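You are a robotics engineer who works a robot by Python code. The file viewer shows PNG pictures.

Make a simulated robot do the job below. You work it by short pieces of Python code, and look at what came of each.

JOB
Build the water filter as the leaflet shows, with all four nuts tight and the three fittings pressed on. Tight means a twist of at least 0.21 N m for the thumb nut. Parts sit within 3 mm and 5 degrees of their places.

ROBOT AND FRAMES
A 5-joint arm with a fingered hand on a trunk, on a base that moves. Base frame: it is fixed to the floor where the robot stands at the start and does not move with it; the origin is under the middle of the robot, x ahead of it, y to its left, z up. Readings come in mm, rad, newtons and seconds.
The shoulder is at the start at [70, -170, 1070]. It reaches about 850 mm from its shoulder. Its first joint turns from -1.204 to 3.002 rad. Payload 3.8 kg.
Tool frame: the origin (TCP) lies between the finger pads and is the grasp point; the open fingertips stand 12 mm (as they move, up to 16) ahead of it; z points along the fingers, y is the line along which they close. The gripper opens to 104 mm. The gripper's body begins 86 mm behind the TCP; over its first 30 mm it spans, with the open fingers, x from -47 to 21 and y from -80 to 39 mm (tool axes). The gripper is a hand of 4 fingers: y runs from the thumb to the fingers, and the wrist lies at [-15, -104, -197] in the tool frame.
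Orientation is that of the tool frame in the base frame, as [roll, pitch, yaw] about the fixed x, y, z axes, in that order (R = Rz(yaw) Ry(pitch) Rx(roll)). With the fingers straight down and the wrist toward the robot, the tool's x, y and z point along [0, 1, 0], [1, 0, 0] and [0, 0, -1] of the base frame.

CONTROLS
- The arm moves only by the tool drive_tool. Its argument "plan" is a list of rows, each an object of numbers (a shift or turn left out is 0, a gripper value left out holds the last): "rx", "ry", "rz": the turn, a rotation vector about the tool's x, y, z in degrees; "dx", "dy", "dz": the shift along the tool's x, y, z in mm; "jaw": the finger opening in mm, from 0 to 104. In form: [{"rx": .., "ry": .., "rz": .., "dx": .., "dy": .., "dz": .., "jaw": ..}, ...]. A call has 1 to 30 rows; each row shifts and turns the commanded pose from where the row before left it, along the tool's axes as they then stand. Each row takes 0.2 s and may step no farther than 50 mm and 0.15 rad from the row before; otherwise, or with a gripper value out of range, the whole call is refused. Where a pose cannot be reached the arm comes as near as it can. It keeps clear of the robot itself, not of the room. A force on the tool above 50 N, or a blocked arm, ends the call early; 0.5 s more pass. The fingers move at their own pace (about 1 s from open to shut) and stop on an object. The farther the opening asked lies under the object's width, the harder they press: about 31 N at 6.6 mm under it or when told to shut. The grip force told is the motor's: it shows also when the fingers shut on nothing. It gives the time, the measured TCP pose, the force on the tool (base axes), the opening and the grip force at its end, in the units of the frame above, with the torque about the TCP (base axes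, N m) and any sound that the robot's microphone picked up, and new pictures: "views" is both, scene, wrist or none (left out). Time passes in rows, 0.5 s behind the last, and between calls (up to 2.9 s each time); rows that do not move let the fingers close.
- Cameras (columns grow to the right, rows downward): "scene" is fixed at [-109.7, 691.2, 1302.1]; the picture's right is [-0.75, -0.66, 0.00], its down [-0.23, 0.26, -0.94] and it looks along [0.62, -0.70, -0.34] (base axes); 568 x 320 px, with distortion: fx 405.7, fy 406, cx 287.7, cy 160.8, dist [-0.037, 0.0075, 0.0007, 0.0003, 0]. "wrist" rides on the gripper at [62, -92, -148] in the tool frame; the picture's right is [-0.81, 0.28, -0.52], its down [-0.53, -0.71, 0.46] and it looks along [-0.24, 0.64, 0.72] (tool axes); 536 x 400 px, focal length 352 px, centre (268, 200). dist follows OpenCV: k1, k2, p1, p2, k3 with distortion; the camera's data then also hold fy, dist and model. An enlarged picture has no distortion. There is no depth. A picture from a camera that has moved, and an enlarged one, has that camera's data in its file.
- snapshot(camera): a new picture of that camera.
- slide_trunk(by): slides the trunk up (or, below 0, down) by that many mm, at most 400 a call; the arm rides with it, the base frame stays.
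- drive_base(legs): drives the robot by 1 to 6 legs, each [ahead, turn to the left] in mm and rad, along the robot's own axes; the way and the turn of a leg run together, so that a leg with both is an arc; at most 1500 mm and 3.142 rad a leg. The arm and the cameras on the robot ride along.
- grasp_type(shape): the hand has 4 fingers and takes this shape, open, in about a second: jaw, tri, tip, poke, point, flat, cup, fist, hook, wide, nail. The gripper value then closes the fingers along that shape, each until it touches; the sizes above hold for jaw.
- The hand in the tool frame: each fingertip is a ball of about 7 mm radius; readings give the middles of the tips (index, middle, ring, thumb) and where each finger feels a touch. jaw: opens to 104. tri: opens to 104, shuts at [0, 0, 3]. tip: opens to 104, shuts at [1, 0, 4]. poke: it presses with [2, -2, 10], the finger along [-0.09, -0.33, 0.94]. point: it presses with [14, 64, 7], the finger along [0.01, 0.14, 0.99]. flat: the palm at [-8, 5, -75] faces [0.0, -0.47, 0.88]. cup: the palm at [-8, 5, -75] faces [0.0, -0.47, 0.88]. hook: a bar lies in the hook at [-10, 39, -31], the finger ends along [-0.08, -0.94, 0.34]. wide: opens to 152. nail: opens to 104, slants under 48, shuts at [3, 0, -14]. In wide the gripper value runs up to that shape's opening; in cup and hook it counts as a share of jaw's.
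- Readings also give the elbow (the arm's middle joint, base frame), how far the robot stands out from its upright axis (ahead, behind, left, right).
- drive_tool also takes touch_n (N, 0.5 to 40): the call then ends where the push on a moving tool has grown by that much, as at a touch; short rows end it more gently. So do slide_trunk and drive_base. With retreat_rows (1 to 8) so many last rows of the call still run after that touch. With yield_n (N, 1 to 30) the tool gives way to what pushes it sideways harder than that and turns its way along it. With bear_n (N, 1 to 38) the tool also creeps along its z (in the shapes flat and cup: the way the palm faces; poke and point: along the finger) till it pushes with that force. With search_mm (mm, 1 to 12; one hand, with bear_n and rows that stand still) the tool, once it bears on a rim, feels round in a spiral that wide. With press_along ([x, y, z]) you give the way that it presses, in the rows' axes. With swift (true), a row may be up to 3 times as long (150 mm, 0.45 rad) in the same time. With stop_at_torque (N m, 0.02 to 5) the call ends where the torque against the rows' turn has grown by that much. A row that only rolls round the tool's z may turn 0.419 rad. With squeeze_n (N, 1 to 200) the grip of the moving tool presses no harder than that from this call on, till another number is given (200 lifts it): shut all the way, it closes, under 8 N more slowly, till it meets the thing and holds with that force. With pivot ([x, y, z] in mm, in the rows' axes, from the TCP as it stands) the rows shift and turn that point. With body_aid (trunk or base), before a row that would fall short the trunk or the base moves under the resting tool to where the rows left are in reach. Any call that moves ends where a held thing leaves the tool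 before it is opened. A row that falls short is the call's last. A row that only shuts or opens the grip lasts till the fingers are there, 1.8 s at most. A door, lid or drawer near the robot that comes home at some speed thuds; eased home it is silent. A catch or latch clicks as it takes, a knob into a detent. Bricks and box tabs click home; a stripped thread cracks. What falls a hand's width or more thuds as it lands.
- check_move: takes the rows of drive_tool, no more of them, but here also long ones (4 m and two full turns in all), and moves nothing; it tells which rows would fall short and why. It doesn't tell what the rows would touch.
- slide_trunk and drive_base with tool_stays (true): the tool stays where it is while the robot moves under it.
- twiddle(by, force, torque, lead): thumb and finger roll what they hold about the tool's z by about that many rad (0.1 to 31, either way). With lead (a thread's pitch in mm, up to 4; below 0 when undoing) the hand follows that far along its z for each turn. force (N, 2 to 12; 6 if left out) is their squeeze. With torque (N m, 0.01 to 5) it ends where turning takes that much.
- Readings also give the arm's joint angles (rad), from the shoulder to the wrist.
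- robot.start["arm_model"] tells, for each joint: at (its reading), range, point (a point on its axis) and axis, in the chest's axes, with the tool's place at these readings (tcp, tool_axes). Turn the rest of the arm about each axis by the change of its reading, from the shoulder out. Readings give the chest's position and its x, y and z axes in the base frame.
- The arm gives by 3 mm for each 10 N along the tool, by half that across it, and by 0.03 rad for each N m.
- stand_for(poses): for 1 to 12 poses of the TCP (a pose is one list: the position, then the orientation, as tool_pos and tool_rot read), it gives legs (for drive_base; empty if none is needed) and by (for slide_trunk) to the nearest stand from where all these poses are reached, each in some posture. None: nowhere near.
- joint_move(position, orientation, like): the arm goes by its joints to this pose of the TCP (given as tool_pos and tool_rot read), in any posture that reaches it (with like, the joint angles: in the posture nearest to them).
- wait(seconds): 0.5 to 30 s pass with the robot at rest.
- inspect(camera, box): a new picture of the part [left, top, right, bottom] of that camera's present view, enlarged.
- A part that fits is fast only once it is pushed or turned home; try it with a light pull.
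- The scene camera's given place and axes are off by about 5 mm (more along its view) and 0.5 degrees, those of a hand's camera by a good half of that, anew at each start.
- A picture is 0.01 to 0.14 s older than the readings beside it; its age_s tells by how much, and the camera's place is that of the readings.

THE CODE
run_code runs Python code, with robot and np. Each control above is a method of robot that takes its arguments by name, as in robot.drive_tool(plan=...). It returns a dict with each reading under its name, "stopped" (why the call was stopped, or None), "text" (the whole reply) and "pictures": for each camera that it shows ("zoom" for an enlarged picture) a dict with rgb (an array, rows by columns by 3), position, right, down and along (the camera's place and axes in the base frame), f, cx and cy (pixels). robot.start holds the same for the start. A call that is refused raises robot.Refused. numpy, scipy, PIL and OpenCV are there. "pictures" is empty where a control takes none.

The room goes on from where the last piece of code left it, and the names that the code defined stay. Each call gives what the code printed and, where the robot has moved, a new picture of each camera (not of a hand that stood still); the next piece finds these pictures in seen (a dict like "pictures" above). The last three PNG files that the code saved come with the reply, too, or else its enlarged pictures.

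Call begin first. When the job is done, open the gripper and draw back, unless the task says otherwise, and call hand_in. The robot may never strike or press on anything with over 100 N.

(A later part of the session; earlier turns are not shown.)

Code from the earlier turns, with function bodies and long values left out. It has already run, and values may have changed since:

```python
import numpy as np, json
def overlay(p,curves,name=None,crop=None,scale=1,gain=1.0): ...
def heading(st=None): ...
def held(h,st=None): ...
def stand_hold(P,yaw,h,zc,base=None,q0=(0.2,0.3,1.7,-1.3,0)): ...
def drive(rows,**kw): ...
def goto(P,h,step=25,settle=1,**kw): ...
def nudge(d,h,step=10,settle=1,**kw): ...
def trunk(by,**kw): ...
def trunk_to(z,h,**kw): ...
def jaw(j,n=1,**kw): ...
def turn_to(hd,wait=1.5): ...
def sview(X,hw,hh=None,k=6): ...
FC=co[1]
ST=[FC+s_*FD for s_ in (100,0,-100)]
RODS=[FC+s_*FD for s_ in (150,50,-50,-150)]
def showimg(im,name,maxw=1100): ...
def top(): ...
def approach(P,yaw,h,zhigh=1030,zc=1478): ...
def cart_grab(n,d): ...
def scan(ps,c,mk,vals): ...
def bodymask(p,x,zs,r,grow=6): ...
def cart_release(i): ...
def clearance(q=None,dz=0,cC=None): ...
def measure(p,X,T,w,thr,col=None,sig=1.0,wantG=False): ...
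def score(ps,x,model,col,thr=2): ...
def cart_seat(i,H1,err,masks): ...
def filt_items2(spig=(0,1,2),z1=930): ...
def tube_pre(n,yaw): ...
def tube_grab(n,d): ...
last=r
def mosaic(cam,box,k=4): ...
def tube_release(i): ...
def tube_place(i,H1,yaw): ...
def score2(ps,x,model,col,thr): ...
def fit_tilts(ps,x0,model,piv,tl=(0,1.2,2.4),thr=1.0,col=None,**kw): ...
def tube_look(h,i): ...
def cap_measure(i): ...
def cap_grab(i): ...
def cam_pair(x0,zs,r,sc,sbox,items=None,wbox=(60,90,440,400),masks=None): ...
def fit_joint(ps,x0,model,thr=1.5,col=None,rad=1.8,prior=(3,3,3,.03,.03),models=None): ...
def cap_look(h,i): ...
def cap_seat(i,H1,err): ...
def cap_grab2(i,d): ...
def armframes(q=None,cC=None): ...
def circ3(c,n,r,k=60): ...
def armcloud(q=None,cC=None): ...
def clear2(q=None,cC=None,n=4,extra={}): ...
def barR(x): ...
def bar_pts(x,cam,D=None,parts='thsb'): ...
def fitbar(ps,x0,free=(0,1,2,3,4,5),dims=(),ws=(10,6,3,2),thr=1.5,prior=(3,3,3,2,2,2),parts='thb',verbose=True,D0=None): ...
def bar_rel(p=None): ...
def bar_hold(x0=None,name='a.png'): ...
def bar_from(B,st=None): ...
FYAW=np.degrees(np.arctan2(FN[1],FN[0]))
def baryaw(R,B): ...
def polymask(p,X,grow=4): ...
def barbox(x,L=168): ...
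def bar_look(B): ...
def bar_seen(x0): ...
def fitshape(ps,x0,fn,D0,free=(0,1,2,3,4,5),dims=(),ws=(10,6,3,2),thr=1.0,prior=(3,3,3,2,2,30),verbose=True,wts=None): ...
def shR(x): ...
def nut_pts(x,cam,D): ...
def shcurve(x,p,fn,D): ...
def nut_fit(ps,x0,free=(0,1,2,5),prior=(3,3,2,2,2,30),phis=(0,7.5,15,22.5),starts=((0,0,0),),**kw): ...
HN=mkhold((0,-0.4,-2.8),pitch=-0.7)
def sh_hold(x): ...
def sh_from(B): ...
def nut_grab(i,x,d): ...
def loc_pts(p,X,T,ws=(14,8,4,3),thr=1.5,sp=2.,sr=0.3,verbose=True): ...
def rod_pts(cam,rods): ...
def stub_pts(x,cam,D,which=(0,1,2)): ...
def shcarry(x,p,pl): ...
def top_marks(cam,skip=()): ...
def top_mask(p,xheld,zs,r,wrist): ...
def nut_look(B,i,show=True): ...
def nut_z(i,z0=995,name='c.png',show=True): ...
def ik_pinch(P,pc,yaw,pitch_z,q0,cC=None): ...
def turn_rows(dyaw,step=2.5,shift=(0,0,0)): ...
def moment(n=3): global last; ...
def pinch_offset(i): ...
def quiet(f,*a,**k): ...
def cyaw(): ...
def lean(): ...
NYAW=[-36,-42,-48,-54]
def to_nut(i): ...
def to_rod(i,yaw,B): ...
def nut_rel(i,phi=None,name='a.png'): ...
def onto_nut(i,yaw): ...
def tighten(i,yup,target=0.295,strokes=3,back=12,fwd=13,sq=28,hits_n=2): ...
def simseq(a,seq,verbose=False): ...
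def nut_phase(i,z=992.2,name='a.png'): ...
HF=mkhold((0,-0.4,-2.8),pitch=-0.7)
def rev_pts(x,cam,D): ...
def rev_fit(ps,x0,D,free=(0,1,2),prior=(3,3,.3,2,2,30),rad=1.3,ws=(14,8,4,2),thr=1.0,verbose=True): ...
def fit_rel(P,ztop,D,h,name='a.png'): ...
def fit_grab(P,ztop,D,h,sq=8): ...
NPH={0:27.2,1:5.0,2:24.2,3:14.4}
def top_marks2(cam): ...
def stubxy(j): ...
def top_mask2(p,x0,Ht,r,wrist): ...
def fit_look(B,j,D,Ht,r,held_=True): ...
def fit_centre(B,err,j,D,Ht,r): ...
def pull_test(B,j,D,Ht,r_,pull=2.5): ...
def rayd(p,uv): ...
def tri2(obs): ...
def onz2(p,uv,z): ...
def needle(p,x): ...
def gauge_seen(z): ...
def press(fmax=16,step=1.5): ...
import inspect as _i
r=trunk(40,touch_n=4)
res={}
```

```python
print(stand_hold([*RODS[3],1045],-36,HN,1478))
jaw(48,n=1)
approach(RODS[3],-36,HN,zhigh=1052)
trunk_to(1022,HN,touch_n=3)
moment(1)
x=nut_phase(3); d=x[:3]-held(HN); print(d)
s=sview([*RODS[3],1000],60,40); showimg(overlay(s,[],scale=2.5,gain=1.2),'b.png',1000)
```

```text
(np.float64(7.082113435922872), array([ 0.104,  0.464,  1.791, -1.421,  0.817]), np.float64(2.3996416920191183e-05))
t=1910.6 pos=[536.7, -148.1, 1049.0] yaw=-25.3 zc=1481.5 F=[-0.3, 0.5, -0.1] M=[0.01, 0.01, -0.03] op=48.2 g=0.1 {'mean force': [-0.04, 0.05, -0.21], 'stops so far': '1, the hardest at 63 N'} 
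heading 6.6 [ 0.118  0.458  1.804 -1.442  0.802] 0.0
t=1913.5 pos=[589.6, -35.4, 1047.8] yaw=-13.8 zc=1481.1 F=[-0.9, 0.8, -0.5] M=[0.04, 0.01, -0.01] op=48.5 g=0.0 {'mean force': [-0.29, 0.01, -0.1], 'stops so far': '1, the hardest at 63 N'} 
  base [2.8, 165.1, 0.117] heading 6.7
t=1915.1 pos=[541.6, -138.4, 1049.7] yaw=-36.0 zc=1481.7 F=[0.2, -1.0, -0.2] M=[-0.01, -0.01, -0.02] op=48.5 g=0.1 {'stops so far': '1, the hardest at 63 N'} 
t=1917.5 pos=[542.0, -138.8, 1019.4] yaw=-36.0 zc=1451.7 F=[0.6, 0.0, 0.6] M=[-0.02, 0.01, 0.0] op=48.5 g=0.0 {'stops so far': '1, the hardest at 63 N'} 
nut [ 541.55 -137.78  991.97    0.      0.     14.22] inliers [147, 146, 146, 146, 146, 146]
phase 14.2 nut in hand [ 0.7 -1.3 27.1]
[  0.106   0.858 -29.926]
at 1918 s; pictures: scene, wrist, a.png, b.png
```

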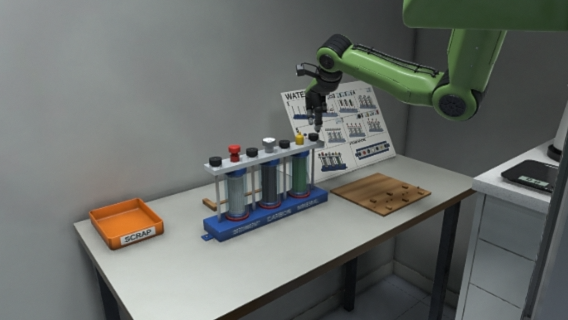

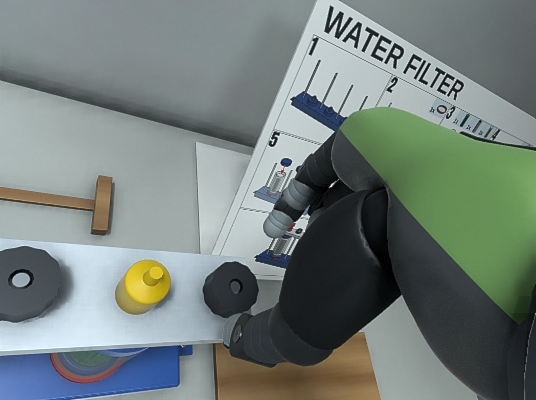

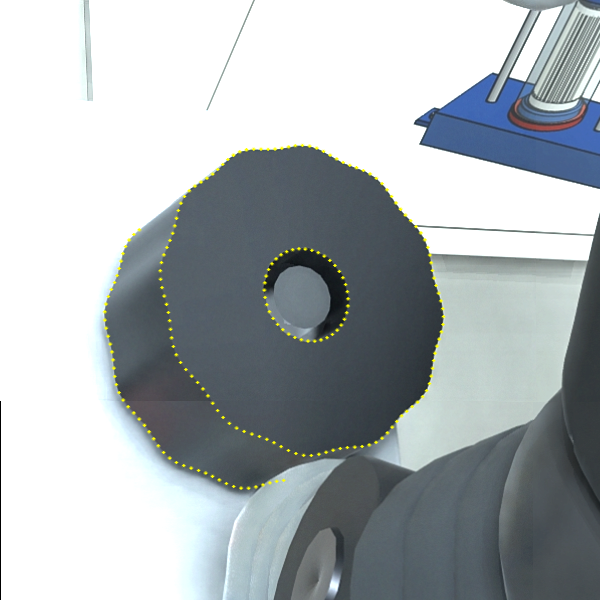

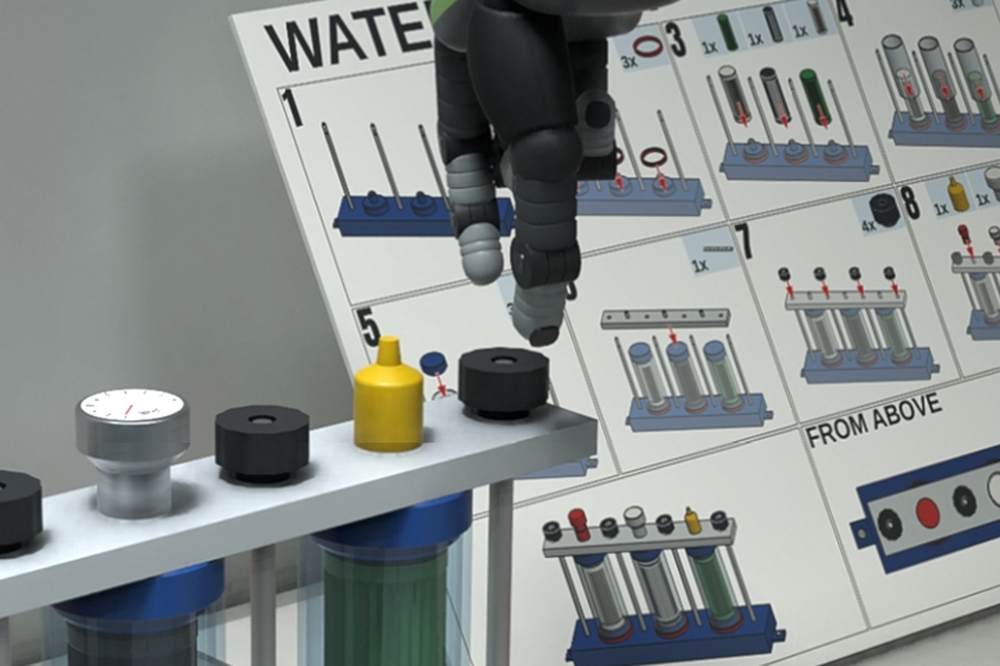

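```python
trunk(30,touch_n=4)
approach(RODS[3],NYAW[3],HN,zhigh=1052)
trunk_to(1020,HN,touch_n=3)
moment(1)
x=nut_phase(3); d=x[:3]-held(HN); print(d); assert np.hypot(*d[:2])<5
if np.hypot(*d[:2])>1: nudge([d[0],d[1],0],HN)
r=trunk(d[2]+.3,touch_n=3); assert not r['stopped']
s=sview([*RODS[3],1000],60,40); showimg(overlay(s,[],scale=2.5,gain=1.2),'b.png',1000)
```

```text
t=1920.4 pos=[540.5, -138.3, 1047.6] yaw=-36.0 zc=1479.0 F=[0.0, 0.3, -0.6] M=[0.01, 0.0, 0.0] op=48.5 g=0.0 {'stops so far': '1, the hardest at 63 N'} 
heading 15.4 [ 0.027  0.623  1.824 -1.629  1.266] 0.0
t=1923.4 pos=[579.7, -52.0, 1048.6] yaw=-27.3 zc=1479.7 F=[0.3, 0.4, 0.2] M=[0.02, -0.01, -0.05] op=48.5 g=0.1 {'mean force': [-0.17, -0.13, -0.24], 'stops so far': '1, the hardest at 63 N'} 
  base [2.6, 167.5, 0.268] heading 15.5
t=1925.1 pos=[543.5, -139.5, 1048.5] yaw=-54.2 zc=1479.7 F=[-0.2, -0.2, -0.1] M=[0.0, -0.01, 0.02] op=48.5 g=0.0 {'stops so far': '1, the hardest at 63 N'} 
t=1927.6 pos=[544.9, -138.2, 1018.6] yaw=-54.1 zc=1449.8 F=[-0.6, -1.2, 0.0] M=[-0.01, 0.0, 0.0] op=48.5 g=0.1 {'stops so far': '1, the hardest at 63 N'} 
nut [ 542.03 -136.83  991.53    0.      0.    -15.74] inliers [126, 126, 126, 126, 126, 125]
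phase 14.3 nut in hand [-1.6 -3.1 27. ]
[ -2.609   1.023 -29.866]
t=1928.7 pos=[541.4, -138.2, 1017.6] yaw=-54.1 zc=1449.8 F=[0.0, 0.0, 0.4] M=[0.01, -0.02, 0.01] op=48.5 g=0.1 {'stops so far': '1, the hardest at 63 N'} 
t=1931.1 pos=[540.5, -136.9, 988.7] yaw=-54.1 zc=1420.5 F=[0.1, -0.2, 0.0] M=[0.01, 0.01, 0.0] op=48.5 g=0.0 {'stops so far': '1, the hardest at 63 N'}
at 1931 s; pictures: scene, wrist, a.png, b.png
```

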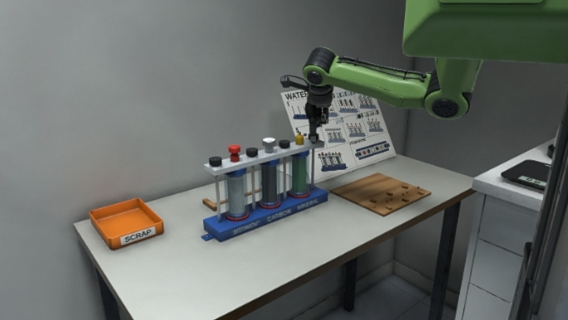

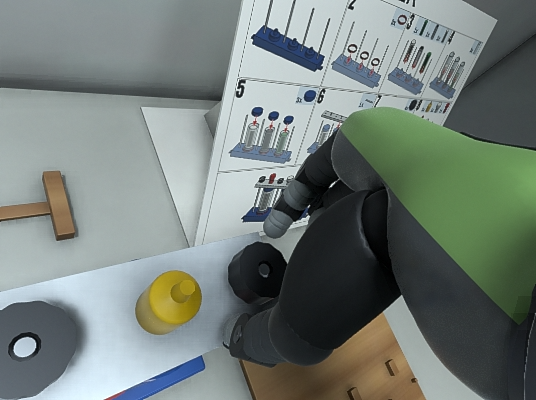

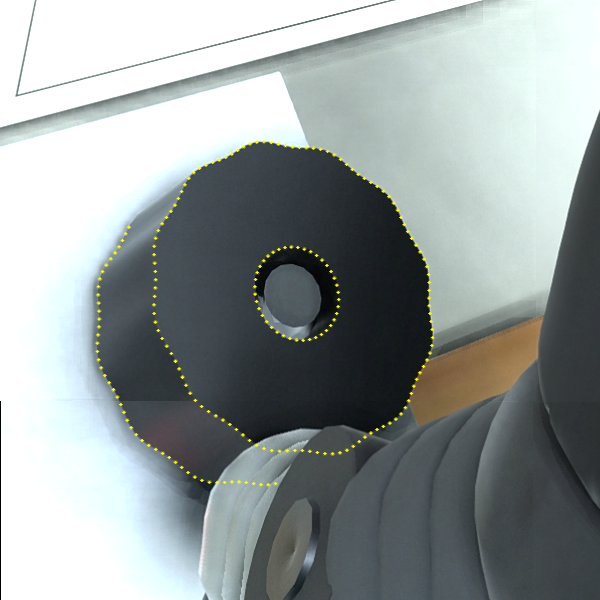

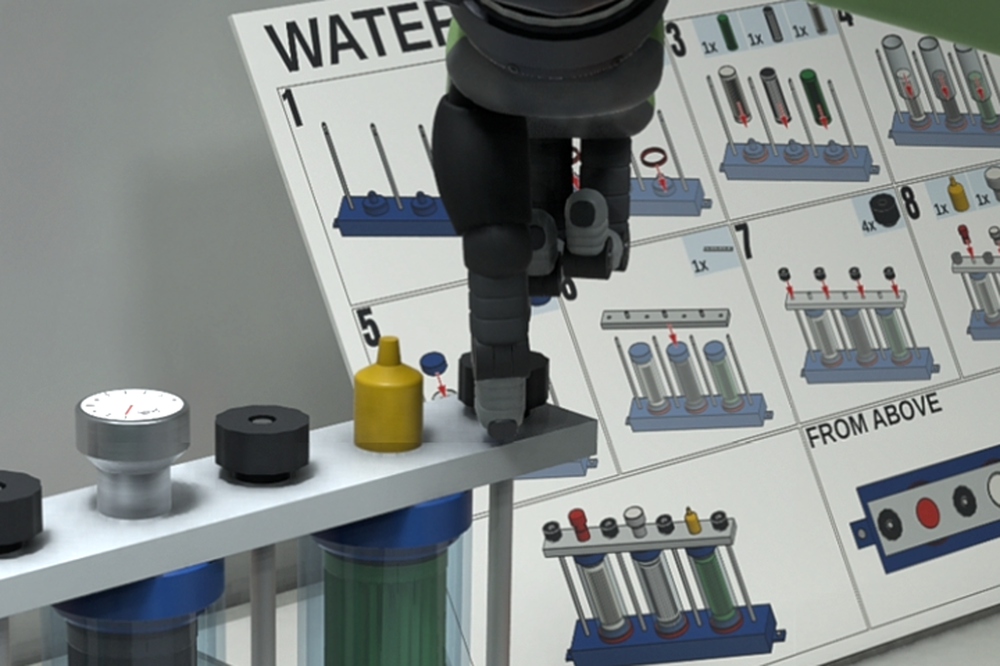

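```python
print(tighten(3,NYAW[3],target=0.255,strokes=1))
```

```text
rod 3 stroke 0: phase 14.4 offset [-0.1 -0.5 -0.5] lean -6.9
  yaw -45.5 moved 0.4 Mz 0.163 F [0.1 0.9 0.6]  
  yaw -47.9 moved 0.8 Mz 0.154 F [1.1 0.6 0.9]  
  yaw -49.8 moved 0.2 Mz 0.070 F [ 4.1  4.3 -0.1]  
  yaw -53.4 moved 0.1 Mz 0.027 F [4.9 5.7 0.2]  
  yaw -57.8 moved 1.7 Mz 0.143 F [6.5 4.3 0.1]  
  yaw -59.4 moved 25.3 Mz 0.130 F [3.9 1.7 0.1]  
  yaw -63.5 moved 0.4 Mz 0.136 F [3.7 1.3 0.6]  
  yaw -65.2 moved 0.7 Mz 0.244 F [ 2.5  0.1 -0.1]  
Traceback (most recent call last):
  File "code220", line 1, in <module>
    print(tighten(3,NYAW[3],target=0.255,strokes=1))
          ~~~~~~~^^^^^^^^^^^^^^^^^^^^^^^^^^^^^^^^^^
  File "code177", line 15, in tighten
    r=quiet(drive,turn_rows(-4 if M[2]<target-0.12 else -2,step=2,shift=sh)+[{}])
                  ~~~~~~~~~^^^^^^^^^^^^^^^^^^^^^^^^^^^^^^^^^^^^^^^^^^^^^^^^
  File "code153", line 6, in turn_rows
    q,e,tt,RR=ik_pinch(P+np.array(shift)*s_,PC,y0+dyaw*s_,R[2,1],q); assert e<.3; poses.append((tt,RR))
                                                                            ^^^^
AssertionError
at 1958 s; pictures: scene, wrist, a.png
```

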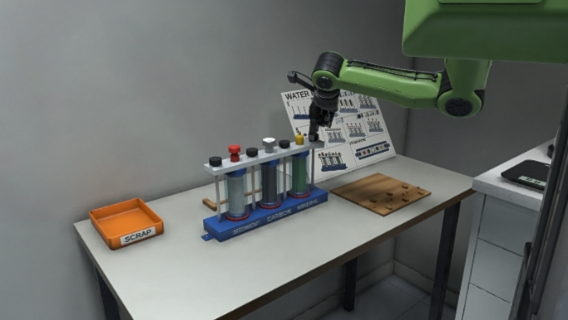

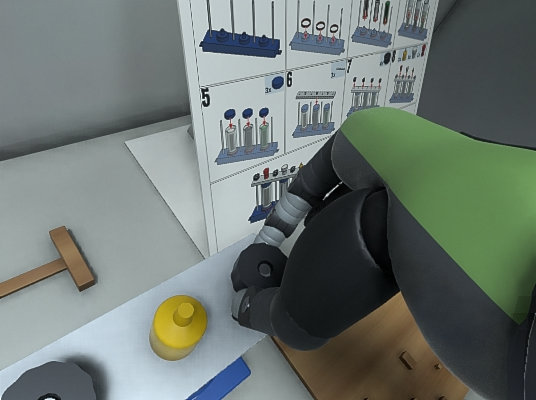

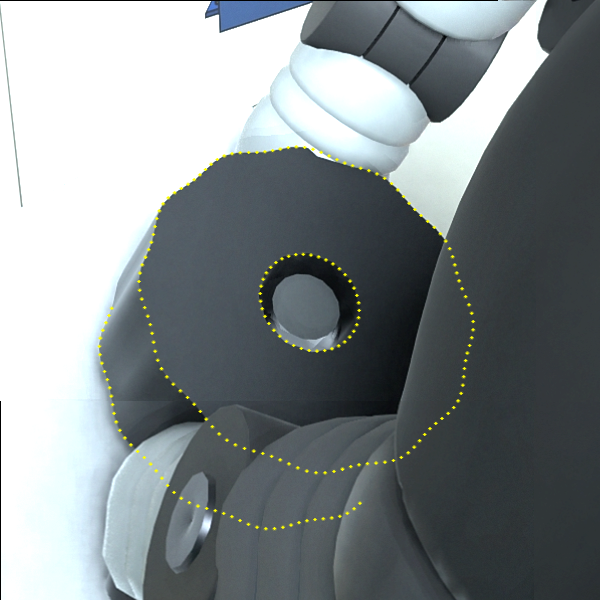

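```python
print(moment(3))
jaw(42,n=2)
x=nut_phase(3,name='b.png')
drive(turn_rows(NYAW[3]-cyaw(),step=4)+[{}])
x=nut_phase(3,name='a.png')
jaw(48,n=1); r=trunk(40,touch_n=4); assert not r['stopped']
```

```text
(array([-0.03 , -0.007,  0.273]), array([ 2.42 , -0.513, -0.157]))
t=1960.5 pos=[541.4, -136.3, 989.2] yaw=-65.6 zc=1420.3 F=[0.8, -0.3, -0.2] M=[0.03, 0.0, 0.0] op=43.7 g=0.1 {'mean force': [0.79, -0.38, -0.17], 'stops so far': '1, the hardest at 63 N'} 
nut [ 541.39 -136.22  991.2     0.      0.     14.27] inliers [103, 103, 103, 102, 100, 99]
phase 14.3 nut in hand [ 0.5 -0.1 -1.9]
t=1961.6 pos=[542.4, -135.7, 989.8] yaw=-54.3 zc=1420.3 F=[0.0, -0.5, -0.3] M=[-0.01, 0.0, 0.01] op=43.7 g=0.1 {'stops so far': '1, the hardest at 63 N'} 
nut [ 540.78 -136.4   992.77    0.      0.     14.22] inliers [86, 86, 84, 84, 50, 44]
phase 14.2 nut in hand [-1.7 -0.3 -3. ]
t=1962.1 pos=[542.5, -135.6, 989.9] yaw=-54.3 zc=1420.3 F=[-0.5, 0.4, -0.5] M=[0.03, 0.0, 0.0] op=47.2 g=0.1 {'mean force': [-0.12, -0.43, -0.04], 'stops so far': '1, the hardest at 63 N'} 
t=1965.4 pos=[543.0, -135.4, 1030.0] yaw=-54.4 zc=1457.7 F=[0.4, 0.6, 1.0] M=[-0.02, -0.01, 0.01] op=47.6 g=0.0 {'stops so far': '1, the hardest at 63 N'}
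at 1965 s; pictures: scene, wrist, b.png, a.png
```

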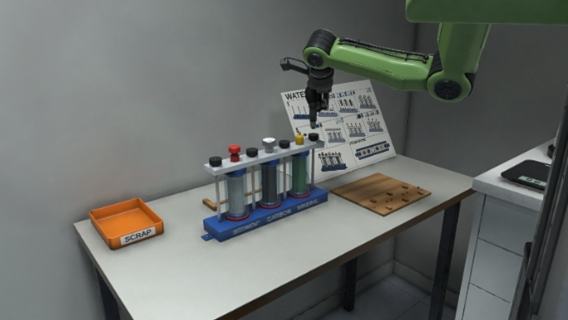

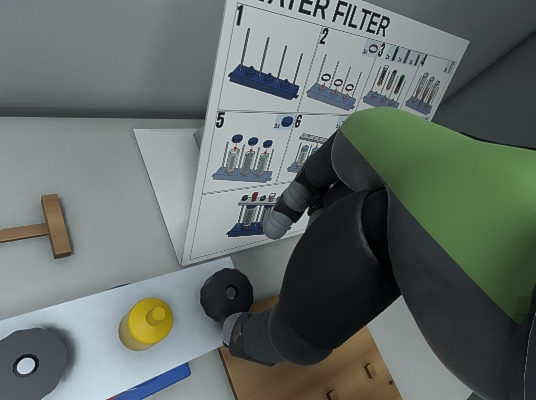

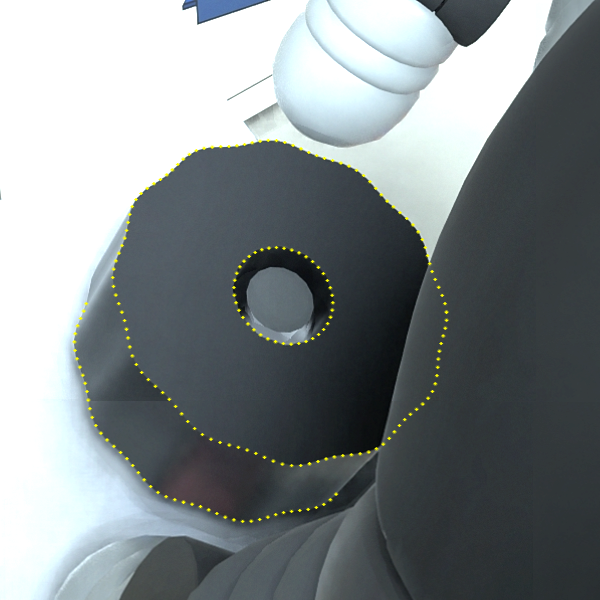

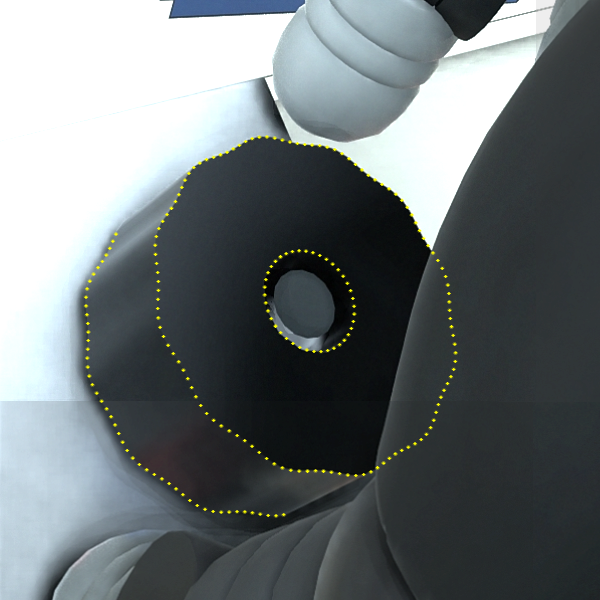

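```python
approach(RODS[2],NYAW[2],HN,zhigh=1052)
trunk_to(1026,HN,touch_n=3)
moment(1)
x=nut_phase(2); d=x[:3]-held(HN); print(d); assert np.hypot(*d[:2])<5
if np.hypot(*d[:2])>1: nudge([d[0],d[1],0],HN)
jaw(44,n=1)
r=trunk(d[2]+.3,touch_n=3); assert not r['stopped']
s=sview([*RODS[2],1000],60,40); showimg(overlay(s,[],scale=2.5,gain=1.2),'b.png',1000)
```

```text
t=1966.4 pos=[543.8, -136.6, 1049.5] yaw=-54.4 zc=1476.9 F=[0.3, 0.1, 0.5] M=[0.03, -0.02, -0.01] op=47.6 g=0.0 {'stops so far': '1, the hardest at 63 N'} 
heading 26.4 [-0.058  0.646  1.921 -1.709  1.388] 0.0
t=1969.2 pos=[589.6, -29.1, 1049.5] yaw=-43.5 zc=1475.8 F=[0.0, -0.9, 0.2] M=[0.0, 0.03, 0.01] op=47.6 g=0.1 {'mean force': [0.32, -0.02, -0.06], 'stops so far': '1, the hardest at 63 N'} 
  base [1.7, 171.6, 0.454] heading 26.3
t=1970.5 pos=[557.9, -40.0, 1048.7] yaw=-48.2 zc=1475.8 F=[-0.1, -0.2, -0.1] M=[0.0, -0.03, 0.03] op=47.6 g=0.0 {'stops so far': '1, the hardest at 63 N'} 
t=1972.7 pos=[557.8, -41.0, 1023.5] yaw=-48.2 zc=1451.6 F=[0.4, 0.1, -0.3] M=[0.01, 0.02, 0.0] op=47.6 g=0.1 {'stops so far': '1, the hardest at 63 N'} 
nut [556.71 -40.05 991.37   0.     0.    25.14] inliers [143, 142, 141, 83, 79, 78]
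phase 25.1 nut in hand [-0.1 -1.6 32.1]
[ -0.708   0.53  -34.927]
t=1973.9 pos=[557.7, -40.8, 1023.4] yaw=-48.2 zc=1451.6 F=[0.5, 0.5, 0.2] M=[0.0, -0.02, 0.01] op=41.8 g=0.0 {'mean force': [0.14, -0.35, 0.02], 'stops so far': '1, the hardest at 63 N'} 
t=1976.5 pos=[557.7, -39.7, 989.5] yaw=-48.2 zc=1419.0 F=[-1.2, -0.9, 0.1] M=[-0.01, 0.01, 0.02] op=44.1 g=0.1 {'stops so far': '1, the hardest at 63 N'}
at 1977 s; pictures: scene, wrist, a.png, b.png
```

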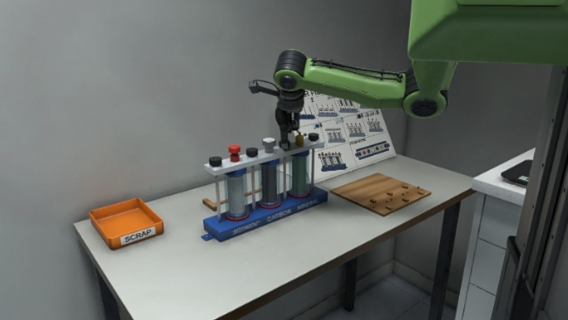

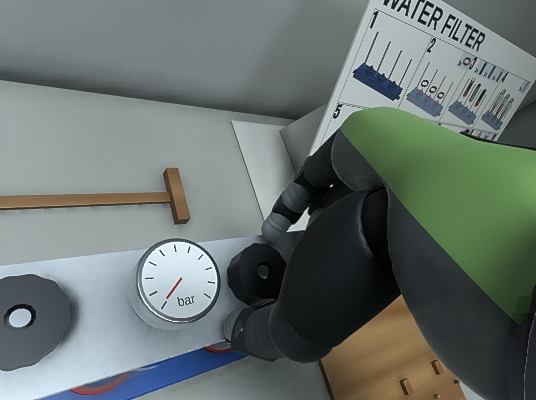

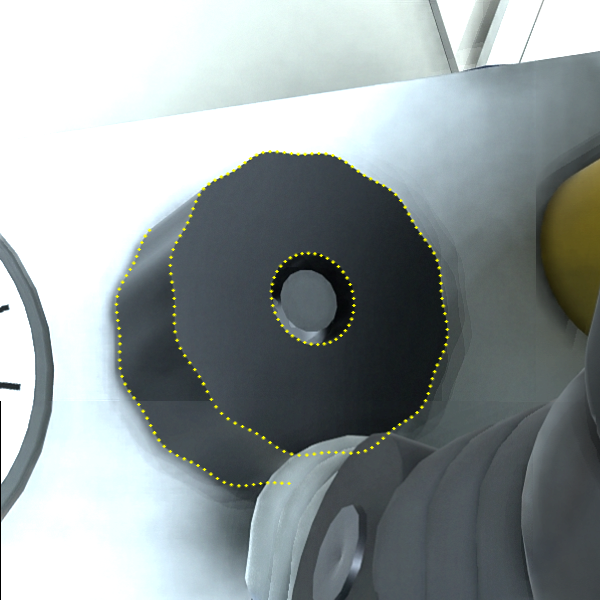

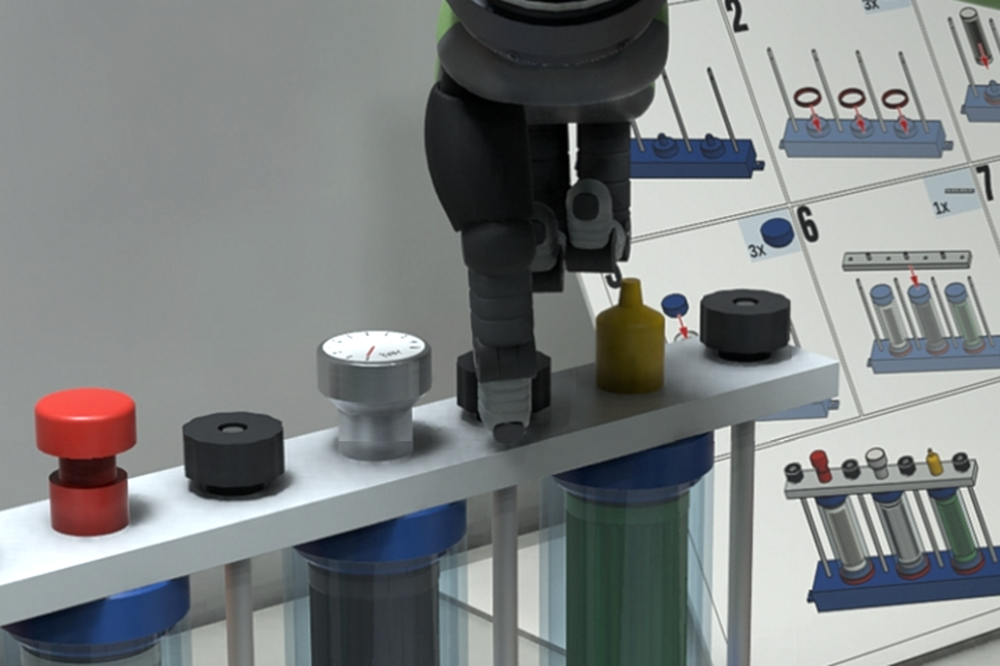

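```python
s=sview([*ST[2],1010],40,28); showimg(overlay(s,[],scale=2.5,gain=1.8),'a.png',900)
jaw(38,n=1)
r=drive(turn_rows(-54-cyaw(),step=2)+[{}],touch_n=2.5); print(lean(),moment(1))
s=sview([*ST[2],1010],40,28); showimg(overlay(s,[],scale=2.5,gain=1.8),'b.png',900)
```

```text
t=1977.4 pos=[557.8, -39.6, 989.5] yaw=-48.3 zc=1419.0 F=[-1.1, -0.3, -0.1] M=[0.03, 0.01, 0.01] op=37.2 g=0.0 {'mean force': [-0.28, 0.2, 0.25], 'stops so far': '1, the hardest at 63 N'} 
t=1978.4 pos=[557.9, -40.1, 989.1] yaw=-54.3 zc=1419.0 F=[0.3, 1.3, 0.2] M=[-0.01, 0.05, 0.01] op=39.4 g=0.0 {'stops so far': '1, the hardest at 63 N'} 
4.2398876839680915 (array([ 0.01, -0.02,  0.  ]), array([ 0.06, -0.11, -0.12]))
at 1979 s; pictures: scene, wrist, a.png, b.png
```

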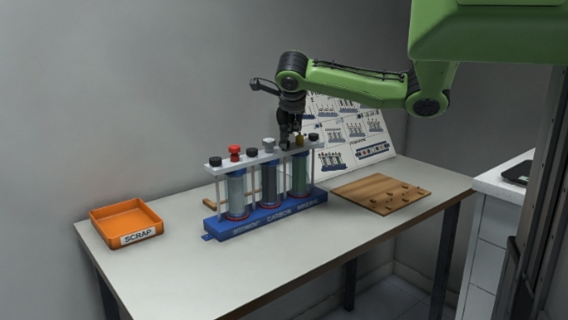

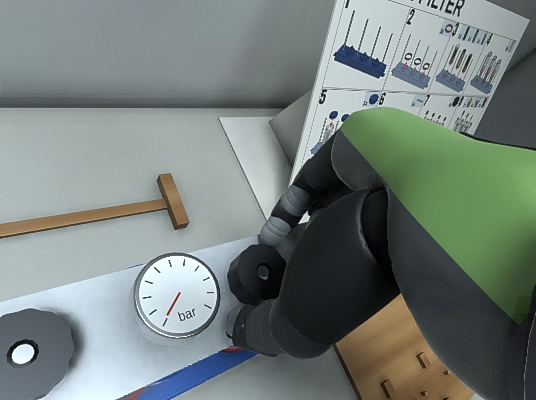

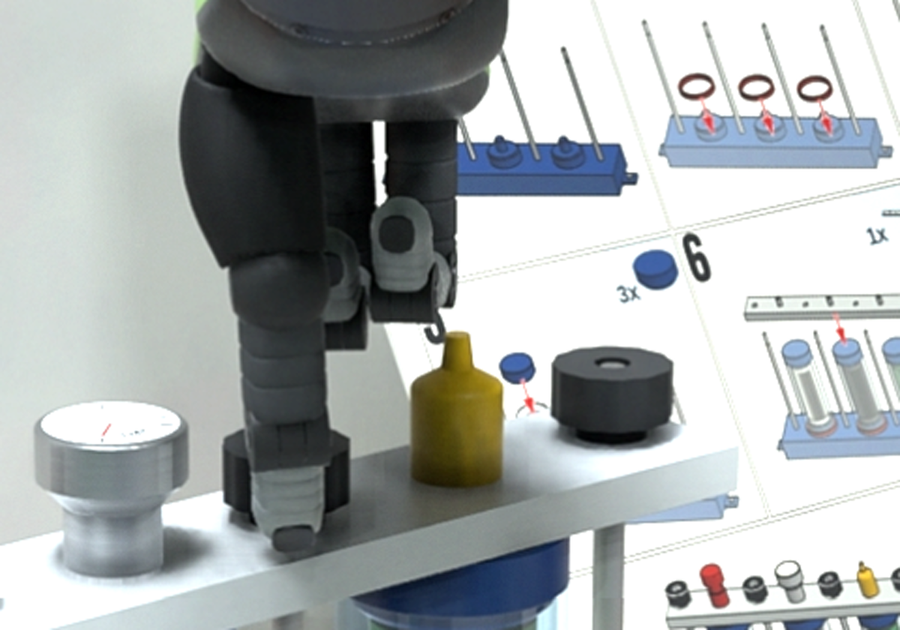

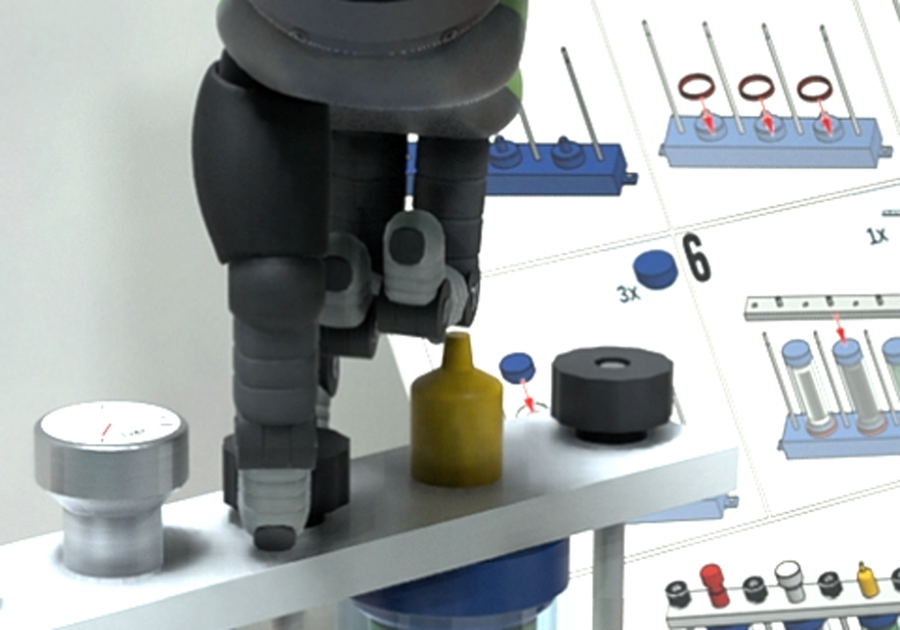

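```python
jaw(42,n=1)
print(tighten(2,NYAW[2],target=0.25,strokes=1,back=6,fwd=7))
```

```text
t=1979.4 pos=[558.1, -40.0, 989.4] yaw=-54.2 zc=1419.0 F=[0.0, -0.3, 0.1] M=[0.0, -0.02, -0.05] op=41.9 g=0.1 {'mean force': [0.27, 0.05, 0.02], 'stops so far': '1, the hardest at 63 N'} 
rod 2 stroke 0: phase 25.1 offset [-0.6  0.4  0.3] lean -4.1
  yaw -45.8 moved -0.2 Mz 0.027 F [0.2 2.1 0. ]  
  yaw -49.8 moved 0.1 Mz 0.087 F [1.  2.2 0.2]  
  yaw -53.5 moved 0.6 Mz 0.243 F [ 1.   1.8 -0.2]  
  yaw -55.5 moved 0.7 Mz 0.280 F [-1.1  0.6 -0.1]  
released: phase 24.8
True
at 1995 s; pictures: scene, wrist, a.png, b.png
```

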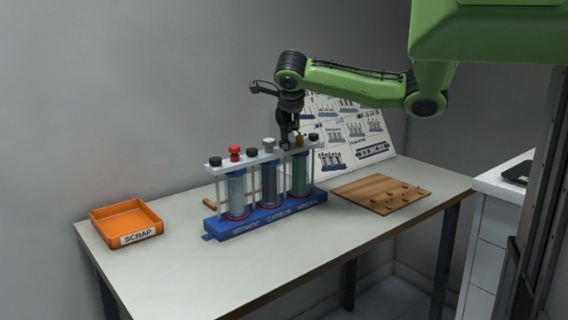

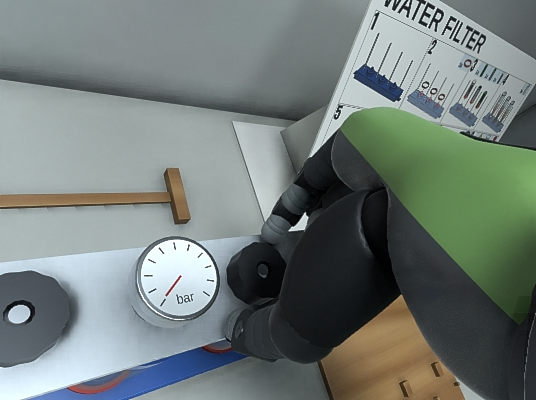

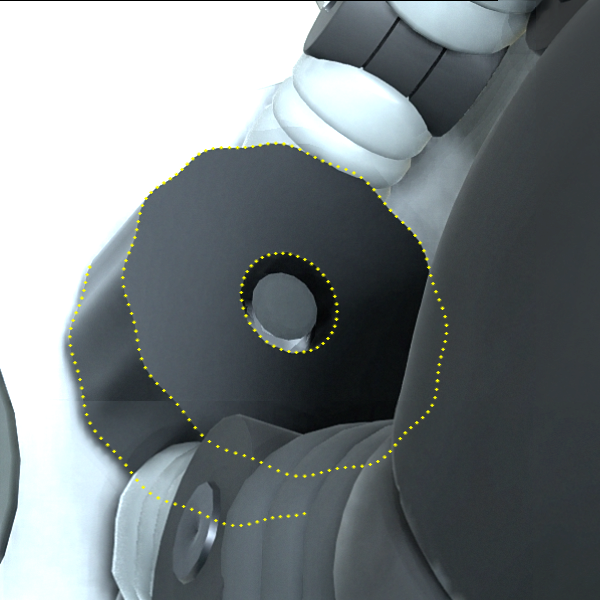

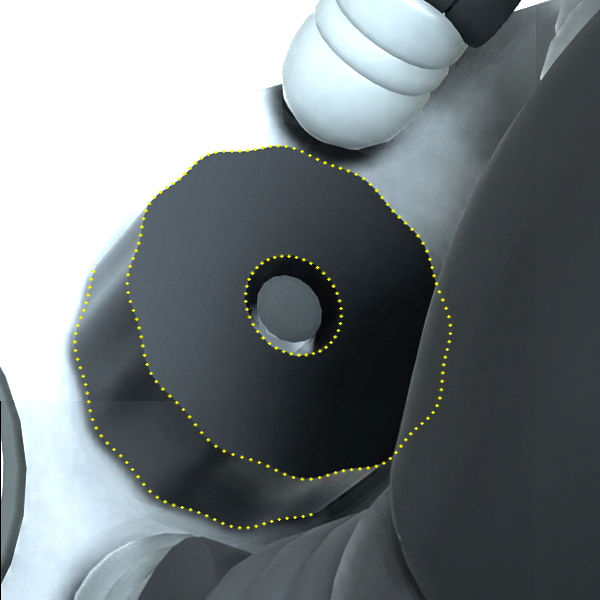

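```python
r=trunk(45,touch_n=3); assert not r['stopped']
approach(np.array(RODS[1])+[0,-20],-35,HN,zhigh=1055)
moment(1)
x1=nut_phase(1,name='a.png')
approach(np.array(RODS[0])+[0,-20],-25,HN,zhigh=1055)
moment(1)
x0_=nut_phase(0,name='b.png')
print(NPH, x0_[5]%30, x1[5]%30)
```

```text
t=1998.4 pos=[557.4, -37.7, 1032.5] yaw=-47.9 zc=1462.5 F=[0.3, 0.3, 0.5] M=[0.02, 0.0, -0.02] op=43.5 g=0.0 {'stops so far': '1, the hardest at 63 N'} 
t=1999.3 pos=[556.9, -38.9, 1049.7] yaw=-48.0 zc=1477.3 F=[-0.7, -0.3, 0.0] M=[0.04, -0.01, -0.03] op=43.5 g=0.1 {'stops so far': '1, the hardest at 63 N'} 
heading 32.6 [-0.072  0.632  1.963 -1.669  1.3  ] 0.0
t=2002.2 pos=[576.5, 22.6, 1047.5] yaw=-41.7 zc=1477.7 F=[-0.2, -0.6, -0.6] M=[-0.01, 0.01, -0.03] op=43.5 g=0.0 {'mean force': [-0.26, 0.06, 0.02], 'stops so far': '1, the hardest at 63 N'} 
  base [4.4, 167.9, 0.565] heading 32.6
t=2003.0 pos=[572.7, 40.1, 1054.0] yaw=-34.8 zc=1477.7 F=[-0.5, 0.1, 0.3] M=[-0.03, 0.0, 0.0] op=43.5 g=0.1 {'stops so far': '1, the hardest at 63 N'} 
nut [572.1   60.84 991.06   0.     0.     4.94] inliers [203, 202, 201, 201, 200, 200]
phase 4.9 nut in hand [ 16.8 -13.   62.7]
heading 42.2 [-0.064  0.629  1.954 -1.663  1.289] 0.0
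t=2006.3 pos=[586.7, 138.1, 1054.4] yaw=-25.1 zc=1477.4 F=[-0.1, -0.5, -0.2] M=[0.0, -0.01, -0.03] op=43.5 g=0.1 {'mean force': [0.19, 0.02, -0.17], 'stops so far': '1, the hardest at 63 N'} 
  base [6.7, 168.6, 0.735] heading 42.4
t=2006.8 pos=[587.8, 139.3, 1050.4] yaw=-25.0 zc=1477.4 F=[0.0, -0.2, 0.3] M=[-0.02, 0.0, 0.0] op=43.5 g=0.0 {'stops so far': '1, the hardest at 63 N'} 
nut [587.98 159.29 989.88   0.     0.    27.45] inliers [199, 197, 197, 197, 196, 196]
phase 27.4 nut in hand [18.1 -8.8 60.6]
{0: 27.2, 1: 5.0, 2: 24.2, 3: 14.4} 27.445789752668297 4.9421016003453735
at 2007 s; pictures: scene, wrist, a.png, b.png
```

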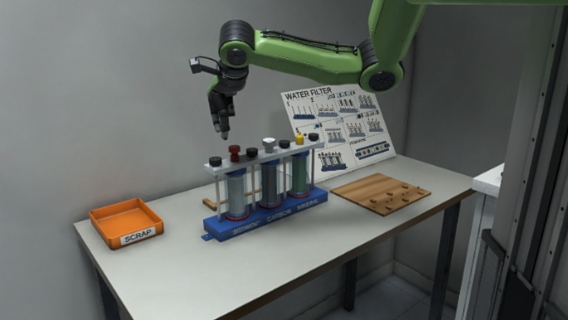

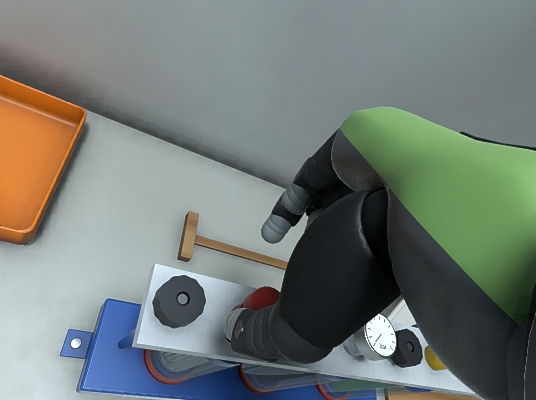

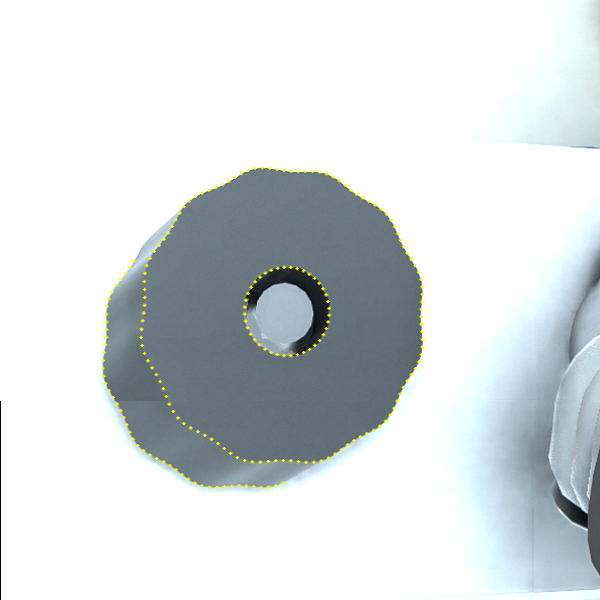

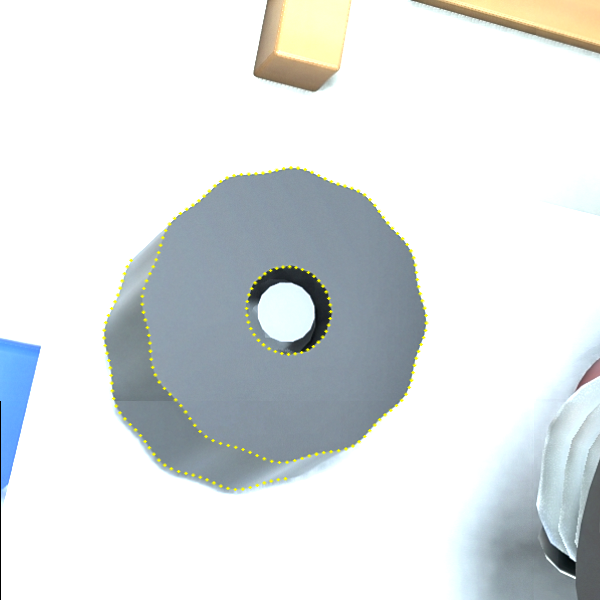

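```python
nudge([0,0,20],HF,step=20)
turn_to(5)
print(held(HF))
goto([410,-150,1075],HF)
jaw(80,n=2)
moment(1)
s=sview([*FC,910],85,72); showimg(overlay(s,[],scale=2.5,gain=1.3),'a.png',1300)
s=sview([600,-340,900],70,60); showimg(overlay(s,[],scale=2.5,gain=1.1),'b.png',1300)
print(last['text'])
```

```text
t=2008.1 pos=[587.6, 139.5, 1071.4] yaw=-29.6 zc=1477.4 F=[-0.1, -0.3, -0.6] M=[0.02, 0.05, 0.01] op=43.5 g=0.1 {'stops so far': '1, the hardest at 63 N'} 
t=2011.9 pos=[448.4, -212.4, 1071.9] yaw=-67.1 zc=1477.4 F=[0.6, -0.3, 0.2] M=[-0.05, 0.0, -0.02] op=43.5 g=0.0 {'mean force': [0.22, 0.04, 0.05], 'stops so far': '1, the hardest at 63 N'} 
  base [2.4, 167.7, 0.086] heading 4.8
[ 448.237 -211.999 1074.695]
t=2013.6 pos=[411.6, -151.3, 1073.7] yaw=-47.0 zc=1477.4 F=[0.3, 0.0, 1.3] M=[-0.01, 0.01, 0.0] op=43.5 g=0.1 {'stops so far': '1, the hardest at 63 N'} 
t=2014.8 pos=[411.4, -151.6, 1073.6] yaw=-47.0 zc=1477.4 F=[0.8, -0.5, 0.0] M=[0.0, 0.0, 0.01] op=77.6 g=0.0 {'mean force': [-0.11, -0.1, 0.04], 'stops so far': '1, the hardest at 63 N'} 
time: 2015.3
tool_pos: [411.3, -151.7, 1073.5]
tool_rot: [3.13, 0.003, 0.75]
wrist_force: [-0.6, 0.2, 0.2]
mean force: [-0.3, 0.05, 0.07]
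moment: [-0.03, 0.01, 0.01]
opening: 77.6
grasp_force: 0.0
shape: tip
fingertips: [[-0.6, 46.9, 3.8], [-9.0, -3.9, -48.1], [-25.1, -6.8, -55.4], [0.4, -48.1, 2.6]]
joint angles: [-0.215, 0.607, 0.0, 2.232, 0.0, -1.665, 1.145]
elbow: [71.5, -189.7, 1196.6]
trunk travel left (down, up): [-930.0, 10.0]
robot x, y, heading: [2.4, 167.7, 0.086]
stands out: [425.0, 272.0, 309.0, 438.0]
chest position: [2.6, 168.2, 1477.4]
chest axes: [[0.9964, 0.0843, 0.0], [-0.0843, 0.9964, 0.0002], [0.0, -0.0002, 1.0]]
stops so far: 1, the hardest at 63 N
at 2015 s; pictures: scene, wrist, a.png, b.png
```

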